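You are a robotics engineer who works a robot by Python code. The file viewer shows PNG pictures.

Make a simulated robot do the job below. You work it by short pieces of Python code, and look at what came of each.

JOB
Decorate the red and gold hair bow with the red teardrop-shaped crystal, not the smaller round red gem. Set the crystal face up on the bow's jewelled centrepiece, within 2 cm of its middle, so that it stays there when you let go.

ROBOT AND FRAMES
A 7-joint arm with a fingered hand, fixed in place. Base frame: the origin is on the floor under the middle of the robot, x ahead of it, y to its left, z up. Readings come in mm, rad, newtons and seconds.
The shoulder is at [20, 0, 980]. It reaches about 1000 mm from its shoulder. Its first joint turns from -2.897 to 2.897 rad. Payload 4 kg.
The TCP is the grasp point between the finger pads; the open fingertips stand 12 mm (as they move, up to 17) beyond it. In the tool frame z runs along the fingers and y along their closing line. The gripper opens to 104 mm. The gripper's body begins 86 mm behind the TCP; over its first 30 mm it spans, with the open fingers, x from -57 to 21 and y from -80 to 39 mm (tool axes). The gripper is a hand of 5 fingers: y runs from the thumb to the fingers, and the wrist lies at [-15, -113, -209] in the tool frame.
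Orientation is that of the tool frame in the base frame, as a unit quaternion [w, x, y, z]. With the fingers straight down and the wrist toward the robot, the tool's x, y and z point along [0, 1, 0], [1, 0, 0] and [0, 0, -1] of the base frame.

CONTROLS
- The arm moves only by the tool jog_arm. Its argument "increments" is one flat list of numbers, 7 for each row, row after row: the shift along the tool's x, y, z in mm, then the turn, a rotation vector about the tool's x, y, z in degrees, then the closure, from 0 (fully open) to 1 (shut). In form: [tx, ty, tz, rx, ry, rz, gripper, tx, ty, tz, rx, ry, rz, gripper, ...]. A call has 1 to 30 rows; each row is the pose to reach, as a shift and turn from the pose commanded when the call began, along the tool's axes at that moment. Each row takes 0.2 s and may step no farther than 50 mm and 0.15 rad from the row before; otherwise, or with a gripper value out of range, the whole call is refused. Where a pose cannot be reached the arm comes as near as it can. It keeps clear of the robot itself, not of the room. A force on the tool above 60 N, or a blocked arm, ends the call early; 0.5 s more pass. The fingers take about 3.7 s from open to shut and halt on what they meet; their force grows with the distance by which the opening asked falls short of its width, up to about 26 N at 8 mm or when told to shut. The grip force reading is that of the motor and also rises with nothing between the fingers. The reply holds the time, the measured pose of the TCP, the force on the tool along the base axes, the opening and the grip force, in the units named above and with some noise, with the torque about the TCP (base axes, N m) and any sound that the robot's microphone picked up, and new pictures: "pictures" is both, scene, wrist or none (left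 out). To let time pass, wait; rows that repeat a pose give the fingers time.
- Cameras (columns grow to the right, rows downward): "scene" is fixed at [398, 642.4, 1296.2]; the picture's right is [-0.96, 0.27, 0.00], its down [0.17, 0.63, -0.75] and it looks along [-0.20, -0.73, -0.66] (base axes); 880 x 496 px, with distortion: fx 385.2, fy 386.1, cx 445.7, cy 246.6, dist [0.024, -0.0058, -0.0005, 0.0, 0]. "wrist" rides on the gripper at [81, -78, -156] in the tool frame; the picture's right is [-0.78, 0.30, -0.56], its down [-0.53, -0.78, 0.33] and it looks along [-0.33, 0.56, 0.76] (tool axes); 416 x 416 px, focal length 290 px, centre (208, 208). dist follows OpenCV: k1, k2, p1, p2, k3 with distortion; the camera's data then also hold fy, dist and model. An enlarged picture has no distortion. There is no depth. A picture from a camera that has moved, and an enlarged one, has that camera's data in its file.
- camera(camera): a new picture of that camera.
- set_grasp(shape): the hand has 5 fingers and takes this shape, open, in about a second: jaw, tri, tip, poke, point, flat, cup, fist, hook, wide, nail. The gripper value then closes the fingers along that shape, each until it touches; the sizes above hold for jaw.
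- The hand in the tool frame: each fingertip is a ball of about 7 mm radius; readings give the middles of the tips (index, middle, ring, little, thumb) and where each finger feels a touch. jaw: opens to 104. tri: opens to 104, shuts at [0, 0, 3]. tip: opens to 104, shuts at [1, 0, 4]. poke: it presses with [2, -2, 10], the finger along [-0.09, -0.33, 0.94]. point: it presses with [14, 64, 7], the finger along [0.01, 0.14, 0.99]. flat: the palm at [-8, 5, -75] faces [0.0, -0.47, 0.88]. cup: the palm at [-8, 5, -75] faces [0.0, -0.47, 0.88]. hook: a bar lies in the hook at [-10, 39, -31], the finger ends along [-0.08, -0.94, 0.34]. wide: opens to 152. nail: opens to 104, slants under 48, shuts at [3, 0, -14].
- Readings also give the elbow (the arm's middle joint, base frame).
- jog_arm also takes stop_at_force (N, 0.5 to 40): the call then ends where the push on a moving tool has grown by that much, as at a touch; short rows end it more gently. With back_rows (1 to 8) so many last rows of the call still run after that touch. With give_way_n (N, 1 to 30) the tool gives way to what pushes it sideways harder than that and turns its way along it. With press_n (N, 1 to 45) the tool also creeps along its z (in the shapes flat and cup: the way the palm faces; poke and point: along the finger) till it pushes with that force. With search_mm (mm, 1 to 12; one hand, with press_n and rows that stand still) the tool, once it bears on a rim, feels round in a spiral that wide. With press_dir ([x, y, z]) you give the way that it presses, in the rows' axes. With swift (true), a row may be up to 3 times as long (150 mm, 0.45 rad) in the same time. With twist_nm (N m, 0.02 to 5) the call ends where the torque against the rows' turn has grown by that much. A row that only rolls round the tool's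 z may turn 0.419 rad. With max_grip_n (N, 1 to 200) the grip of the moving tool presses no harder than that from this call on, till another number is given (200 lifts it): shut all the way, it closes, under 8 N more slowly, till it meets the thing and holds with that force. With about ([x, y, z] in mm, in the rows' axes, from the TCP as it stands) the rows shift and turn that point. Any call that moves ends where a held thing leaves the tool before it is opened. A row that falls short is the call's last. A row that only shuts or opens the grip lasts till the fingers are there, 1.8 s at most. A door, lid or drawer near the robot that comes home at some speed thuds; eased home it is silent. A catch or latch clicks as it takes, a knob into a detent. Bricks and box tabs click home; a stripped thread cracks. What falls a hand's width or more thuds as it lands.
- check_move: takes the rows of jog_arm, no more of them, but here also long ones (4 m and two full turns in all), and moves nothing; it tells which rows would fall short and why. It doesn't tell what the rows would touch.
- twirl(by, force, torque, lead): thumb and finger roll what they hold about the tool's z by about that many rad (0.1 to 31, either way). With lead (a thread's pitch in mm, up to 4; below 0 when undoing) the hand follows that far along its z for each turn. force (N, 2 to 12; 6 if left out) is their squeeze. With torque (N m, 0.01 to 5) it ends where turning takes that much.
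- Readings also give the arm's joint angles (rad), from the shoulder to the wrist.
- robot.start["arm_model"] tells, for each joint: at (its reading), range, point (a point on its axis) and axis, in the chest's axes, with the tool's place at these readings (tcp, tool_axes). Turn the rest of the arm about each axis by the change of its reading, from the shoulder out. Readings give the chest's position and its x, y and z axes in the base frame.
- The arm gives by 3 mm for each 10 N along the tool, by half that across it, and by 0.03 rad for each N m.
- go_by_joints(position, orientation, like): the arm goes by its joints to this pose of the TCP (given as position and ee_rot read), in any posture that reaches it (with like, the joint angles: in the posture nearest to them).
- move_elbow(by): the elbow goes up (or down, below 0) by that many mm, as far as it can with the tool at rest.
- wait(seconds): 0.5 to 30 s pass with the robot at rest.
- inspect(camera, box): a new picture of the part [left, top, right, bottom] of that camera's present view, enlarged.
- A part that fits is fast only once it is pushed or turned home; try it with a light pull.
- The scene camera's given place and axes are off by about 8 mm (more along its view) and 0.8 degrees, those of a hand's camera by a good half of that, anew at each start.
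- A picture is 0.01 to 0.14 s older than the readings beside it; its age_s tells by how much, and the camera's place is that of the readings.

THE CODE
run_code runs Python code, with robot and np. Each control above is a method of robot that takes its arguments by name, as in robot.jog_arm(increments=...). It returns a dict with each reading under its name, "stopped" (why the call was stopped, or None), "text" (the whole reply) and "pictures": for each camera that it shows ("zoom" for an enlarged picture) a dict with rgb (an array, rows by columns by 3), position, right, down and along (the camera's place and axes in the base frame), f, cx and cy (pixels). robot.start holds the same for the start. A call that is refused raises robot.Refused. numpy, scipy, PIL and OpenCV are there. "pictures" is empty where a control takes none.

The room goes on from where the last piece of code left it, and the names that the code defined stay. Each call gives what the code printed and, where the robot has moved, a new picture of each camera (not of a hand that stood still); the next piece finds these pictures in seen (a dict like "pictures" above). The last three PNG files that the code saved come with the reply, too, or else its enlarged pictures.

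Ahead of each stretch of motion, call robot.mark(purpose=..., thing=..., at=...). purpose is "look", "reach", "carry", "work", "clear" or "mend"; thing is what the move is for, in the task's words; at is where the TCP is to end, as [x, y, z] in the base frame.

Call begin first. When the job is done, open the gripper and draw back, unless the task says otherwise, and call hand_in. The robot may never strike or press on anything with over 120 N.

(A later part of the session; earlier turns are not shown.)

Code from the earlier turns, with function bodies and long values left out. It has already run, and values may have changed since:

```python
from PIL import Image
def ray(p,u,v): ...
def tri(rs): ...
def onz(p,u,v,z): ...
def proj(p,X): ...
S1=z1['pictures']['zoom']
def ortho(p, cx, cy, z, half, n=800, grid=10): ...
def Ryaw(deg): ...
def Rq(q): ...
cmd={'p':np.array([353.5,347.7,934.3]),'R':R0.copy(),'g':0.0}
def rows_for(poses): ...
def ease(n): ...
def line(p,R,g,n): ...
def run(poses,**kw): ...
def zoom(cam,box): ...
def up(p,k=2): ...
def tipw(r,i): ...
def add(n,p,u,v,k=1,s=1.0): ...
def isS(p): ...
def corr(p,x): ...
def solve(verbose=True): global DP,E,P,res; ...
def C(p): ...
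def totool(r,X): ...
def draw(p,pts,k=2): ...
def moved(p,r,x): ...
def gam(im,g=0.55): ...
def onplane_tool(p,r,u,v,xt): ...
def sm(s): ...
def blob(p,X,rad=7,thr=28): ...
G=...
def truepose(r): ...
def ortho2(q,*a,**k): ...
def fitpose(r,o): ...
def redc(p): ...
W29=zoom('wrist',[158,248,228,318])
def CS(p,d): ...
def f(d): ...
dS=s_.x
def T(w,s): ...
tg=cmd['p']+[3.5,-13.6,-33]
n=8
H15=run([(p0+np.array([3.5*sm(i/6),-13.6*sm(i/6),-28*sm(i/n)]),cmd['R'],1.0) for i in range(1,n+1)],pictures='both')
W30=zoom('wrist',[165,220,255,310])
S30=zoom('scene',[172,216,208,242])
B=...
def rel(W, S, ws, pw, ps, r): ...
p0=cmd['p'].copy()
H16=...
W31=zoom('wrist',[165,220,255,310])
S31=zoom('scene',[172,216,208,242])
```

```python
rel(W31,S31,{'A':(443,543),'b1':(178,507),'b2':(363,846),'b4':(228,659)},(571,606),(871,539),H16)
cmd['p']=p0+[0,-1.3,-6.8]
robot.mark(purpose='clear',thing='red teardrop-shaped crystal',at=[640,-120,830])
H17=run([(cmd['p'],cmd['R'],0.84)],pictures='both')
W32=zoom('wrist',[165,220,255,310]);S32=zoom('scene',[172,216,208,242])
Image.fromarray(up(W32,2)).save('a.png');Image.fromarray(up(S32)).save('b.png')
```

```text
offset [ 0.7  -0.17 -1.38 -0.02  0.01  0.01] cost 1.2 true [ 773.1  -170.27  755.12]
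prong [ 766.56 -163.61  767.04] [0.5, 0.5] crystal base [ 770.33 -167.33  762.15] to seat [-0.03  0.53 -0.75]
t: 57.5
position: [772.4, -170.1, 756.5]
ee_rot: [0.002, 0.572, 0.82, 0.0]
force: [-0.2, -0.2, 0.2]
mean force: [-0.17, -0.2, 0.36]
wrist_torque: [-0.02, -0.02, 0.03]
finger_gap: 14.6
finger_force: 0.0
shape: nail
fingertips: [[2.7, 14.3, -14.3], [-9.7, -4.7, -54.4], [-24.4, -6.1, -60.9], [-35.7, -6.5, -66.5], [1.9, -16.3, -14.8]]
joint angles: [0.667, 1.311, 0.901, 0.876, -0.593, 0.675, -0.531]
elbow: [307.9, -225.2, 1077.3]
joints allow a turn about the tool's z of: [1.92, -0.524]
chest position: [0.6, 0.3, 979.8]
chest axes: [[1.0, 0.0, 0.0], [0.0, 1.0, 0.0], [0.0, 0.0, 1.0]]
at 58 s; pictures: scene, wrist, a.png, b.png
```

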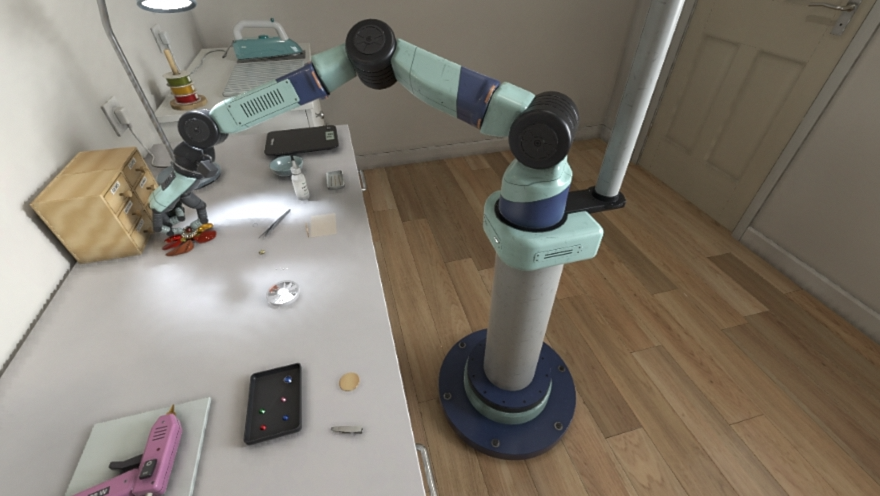

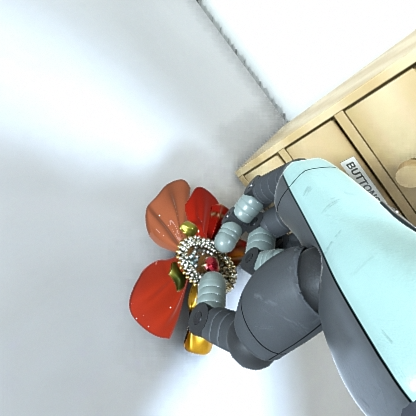

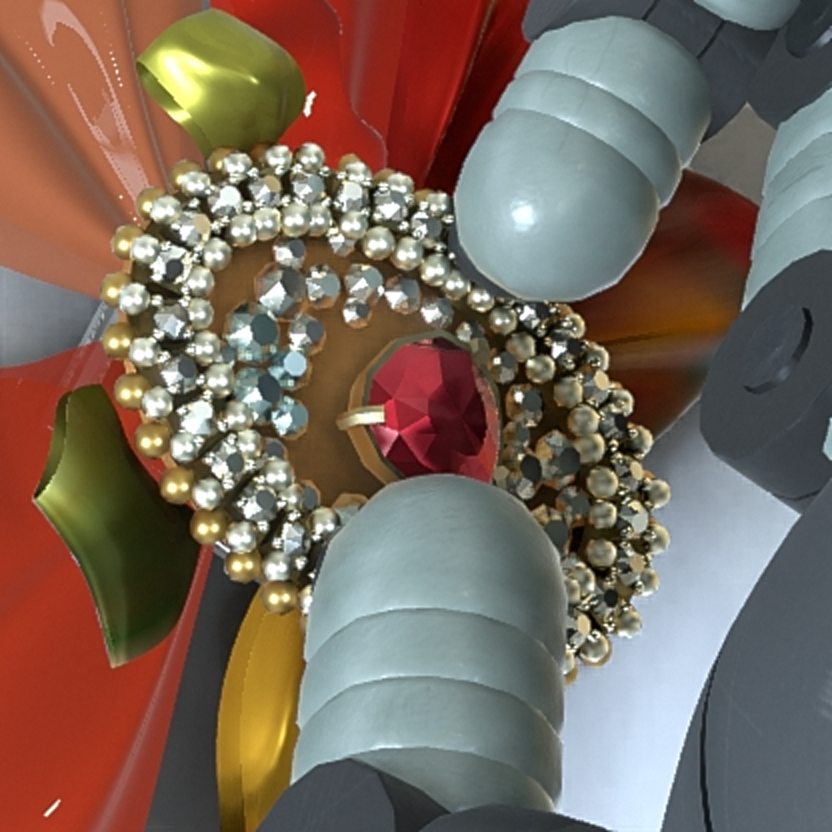

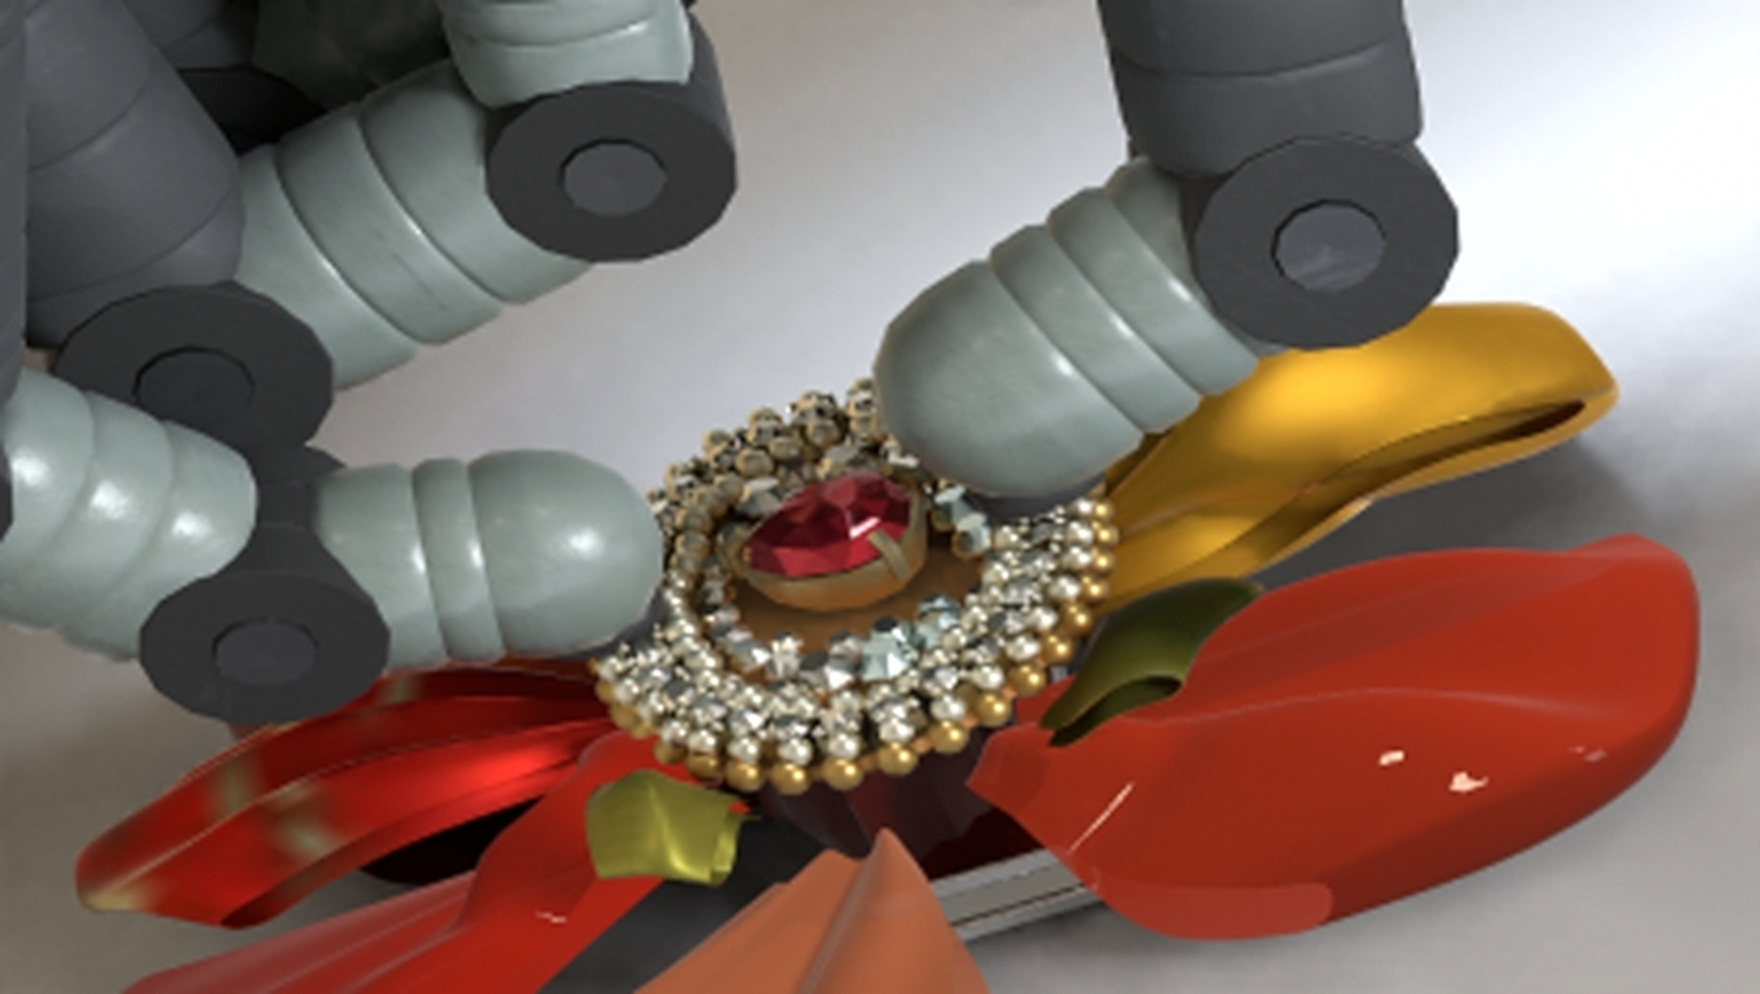

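```python
p0=cmd['p'].copy();p1=np.array([655,-115,820.]);n=16
robot.mark(purpose='clear',thing='red teardrop-shaped crystal',at=[655,-115,820])
poses=[]
for i in range(1,n+1):
    g=0.80 if i<=5 else 0.80*(1-(i-5)/(n-5))
    poses.append((np.r_[p0[:2]+(p1[:2]-p0[:2])*sm((i-4)/(n-4)),p0[2]+(p1[2]-p0[2])*sm(i/11)],cmd['R'],g))
H18=run(poses,pictures='both')
S33=zoom('scene',[172,220,208,246])
u=proj(C(H18['pictures']['wrist']),[770,-167,763]);print(u)
S34=zoom('scene',[225,355,325,455]);S35=zoom('scene',[200,130,380,320])
Image.fromarray(up(S33)).save('a.png');Image.fromarray(np.vstack([S34['rgb'],S35['rgb']])).save('b.png')
for n_ in G: print(n_,onz(C(S34),*blob(S34,G[n_],thr=18),742.3)-onz(C(S1),*blob(S1,P[n_],thr=18),742.3))
```

```text
t: 61.1
position: [655.3, -114.3, 822.1]
ee_rot: [0.003, 0.573, 0.82, 0.0]
force: [-0.4, -0.4, 0.2]
wrist_torque: [-0.01, 0.01, 0.0]
finger_gap: 97.9
finger_force: 0.1
shape: nail
fingertips: [[0.1, 57.9, 2.7], [-8.9, -4.0, -48.2], [-24.5, -6.3, -55.0], [-36.3, -8.0, -61.4], [0.2, -58.6, 1.7]]
joint angles: [0.859, 0.942, 0.89, 1.482, -0.578, 0.464, -0.312]
elbow: [221.9, -234.3, 1203.8]
joints allow a turn about the tool's z of: [3.142, -1.92]
chest position: [0.6, 0.3, 979.8]
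chest axes: [[1.0, 0.0, 0.0], [0.0, 1.0, 0.0], [0.0, 0.0, 1.0]]
[268.35 240.52]
green [-1.68 -4.38  0.  ]
pink [-1.47 -4.45  0.  ]
red [-1.33 -4.72  0.  ]
blue [-1.44 -4.47  0.  ]
at 61 s; pictures: scene, wrist, a.png, b.png
```

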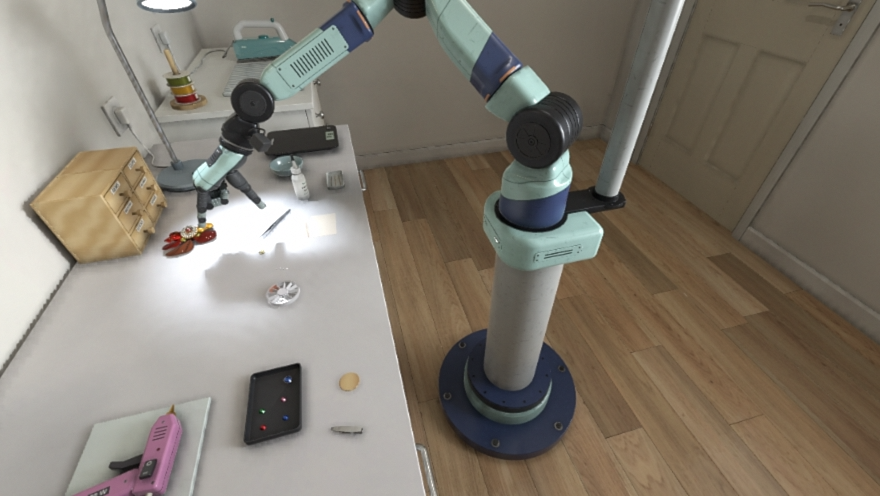

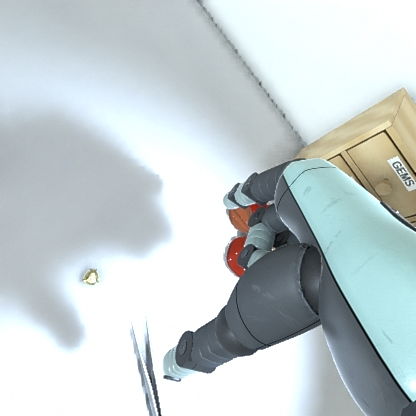

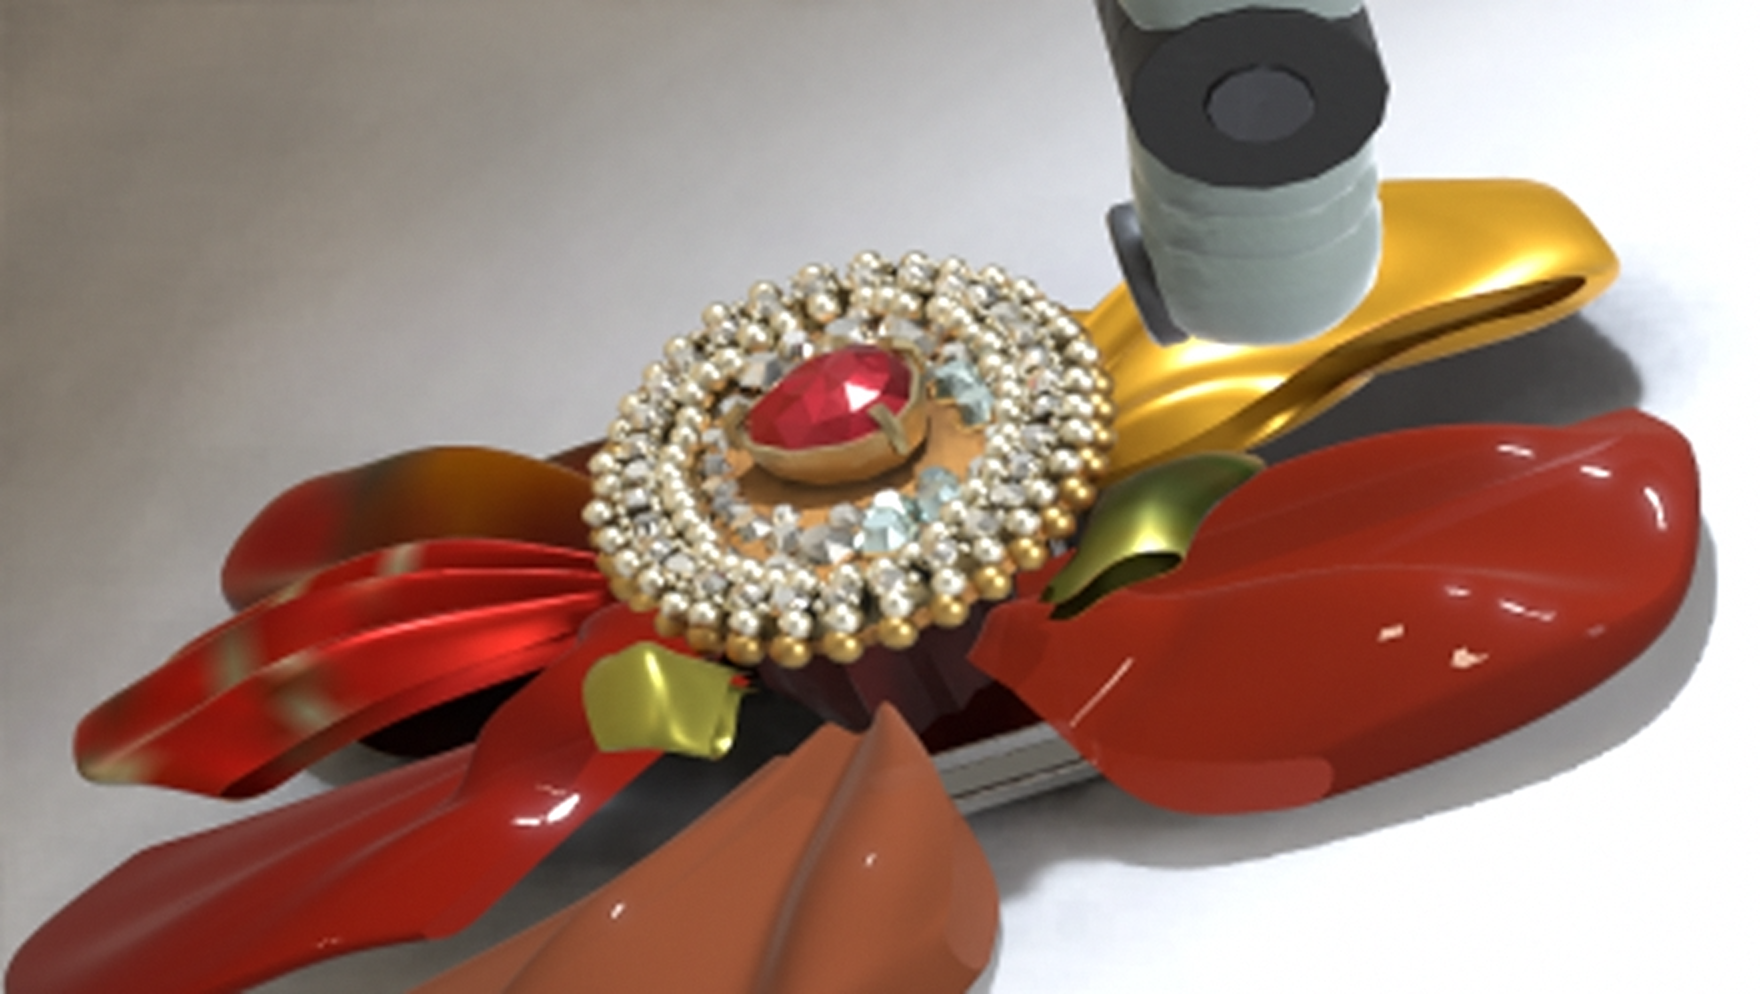

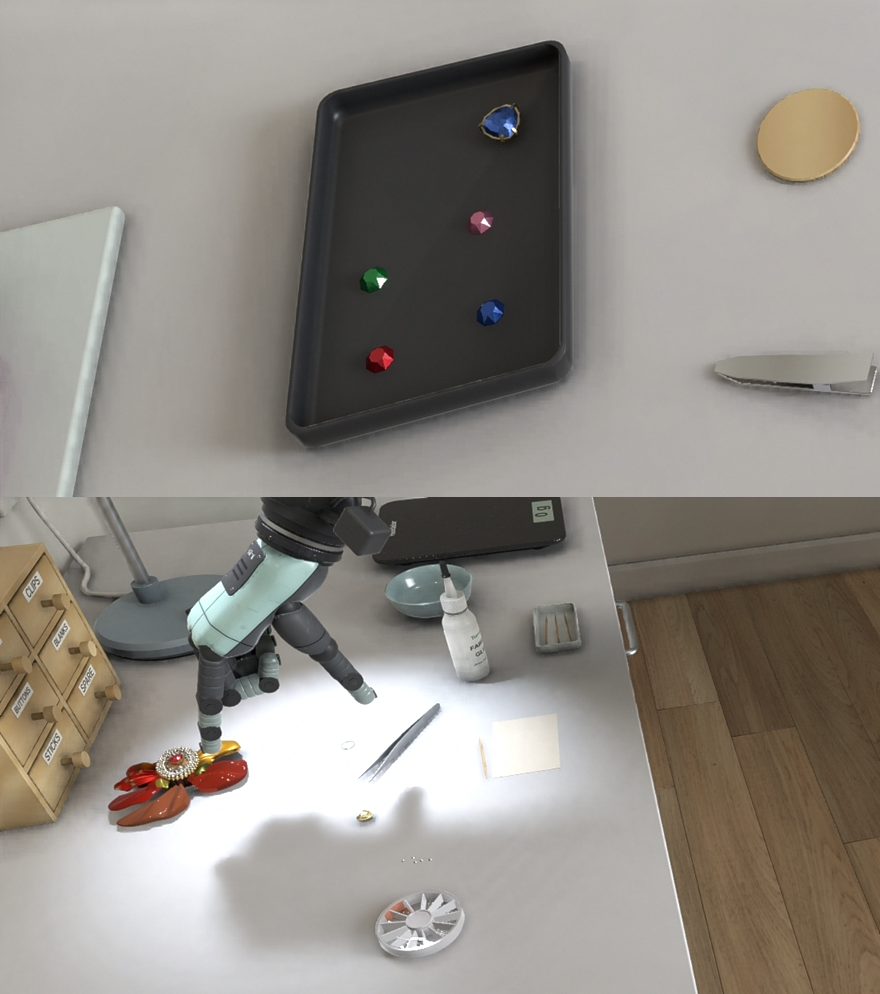

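Request:
hand_in()

```text
Handed in.
```

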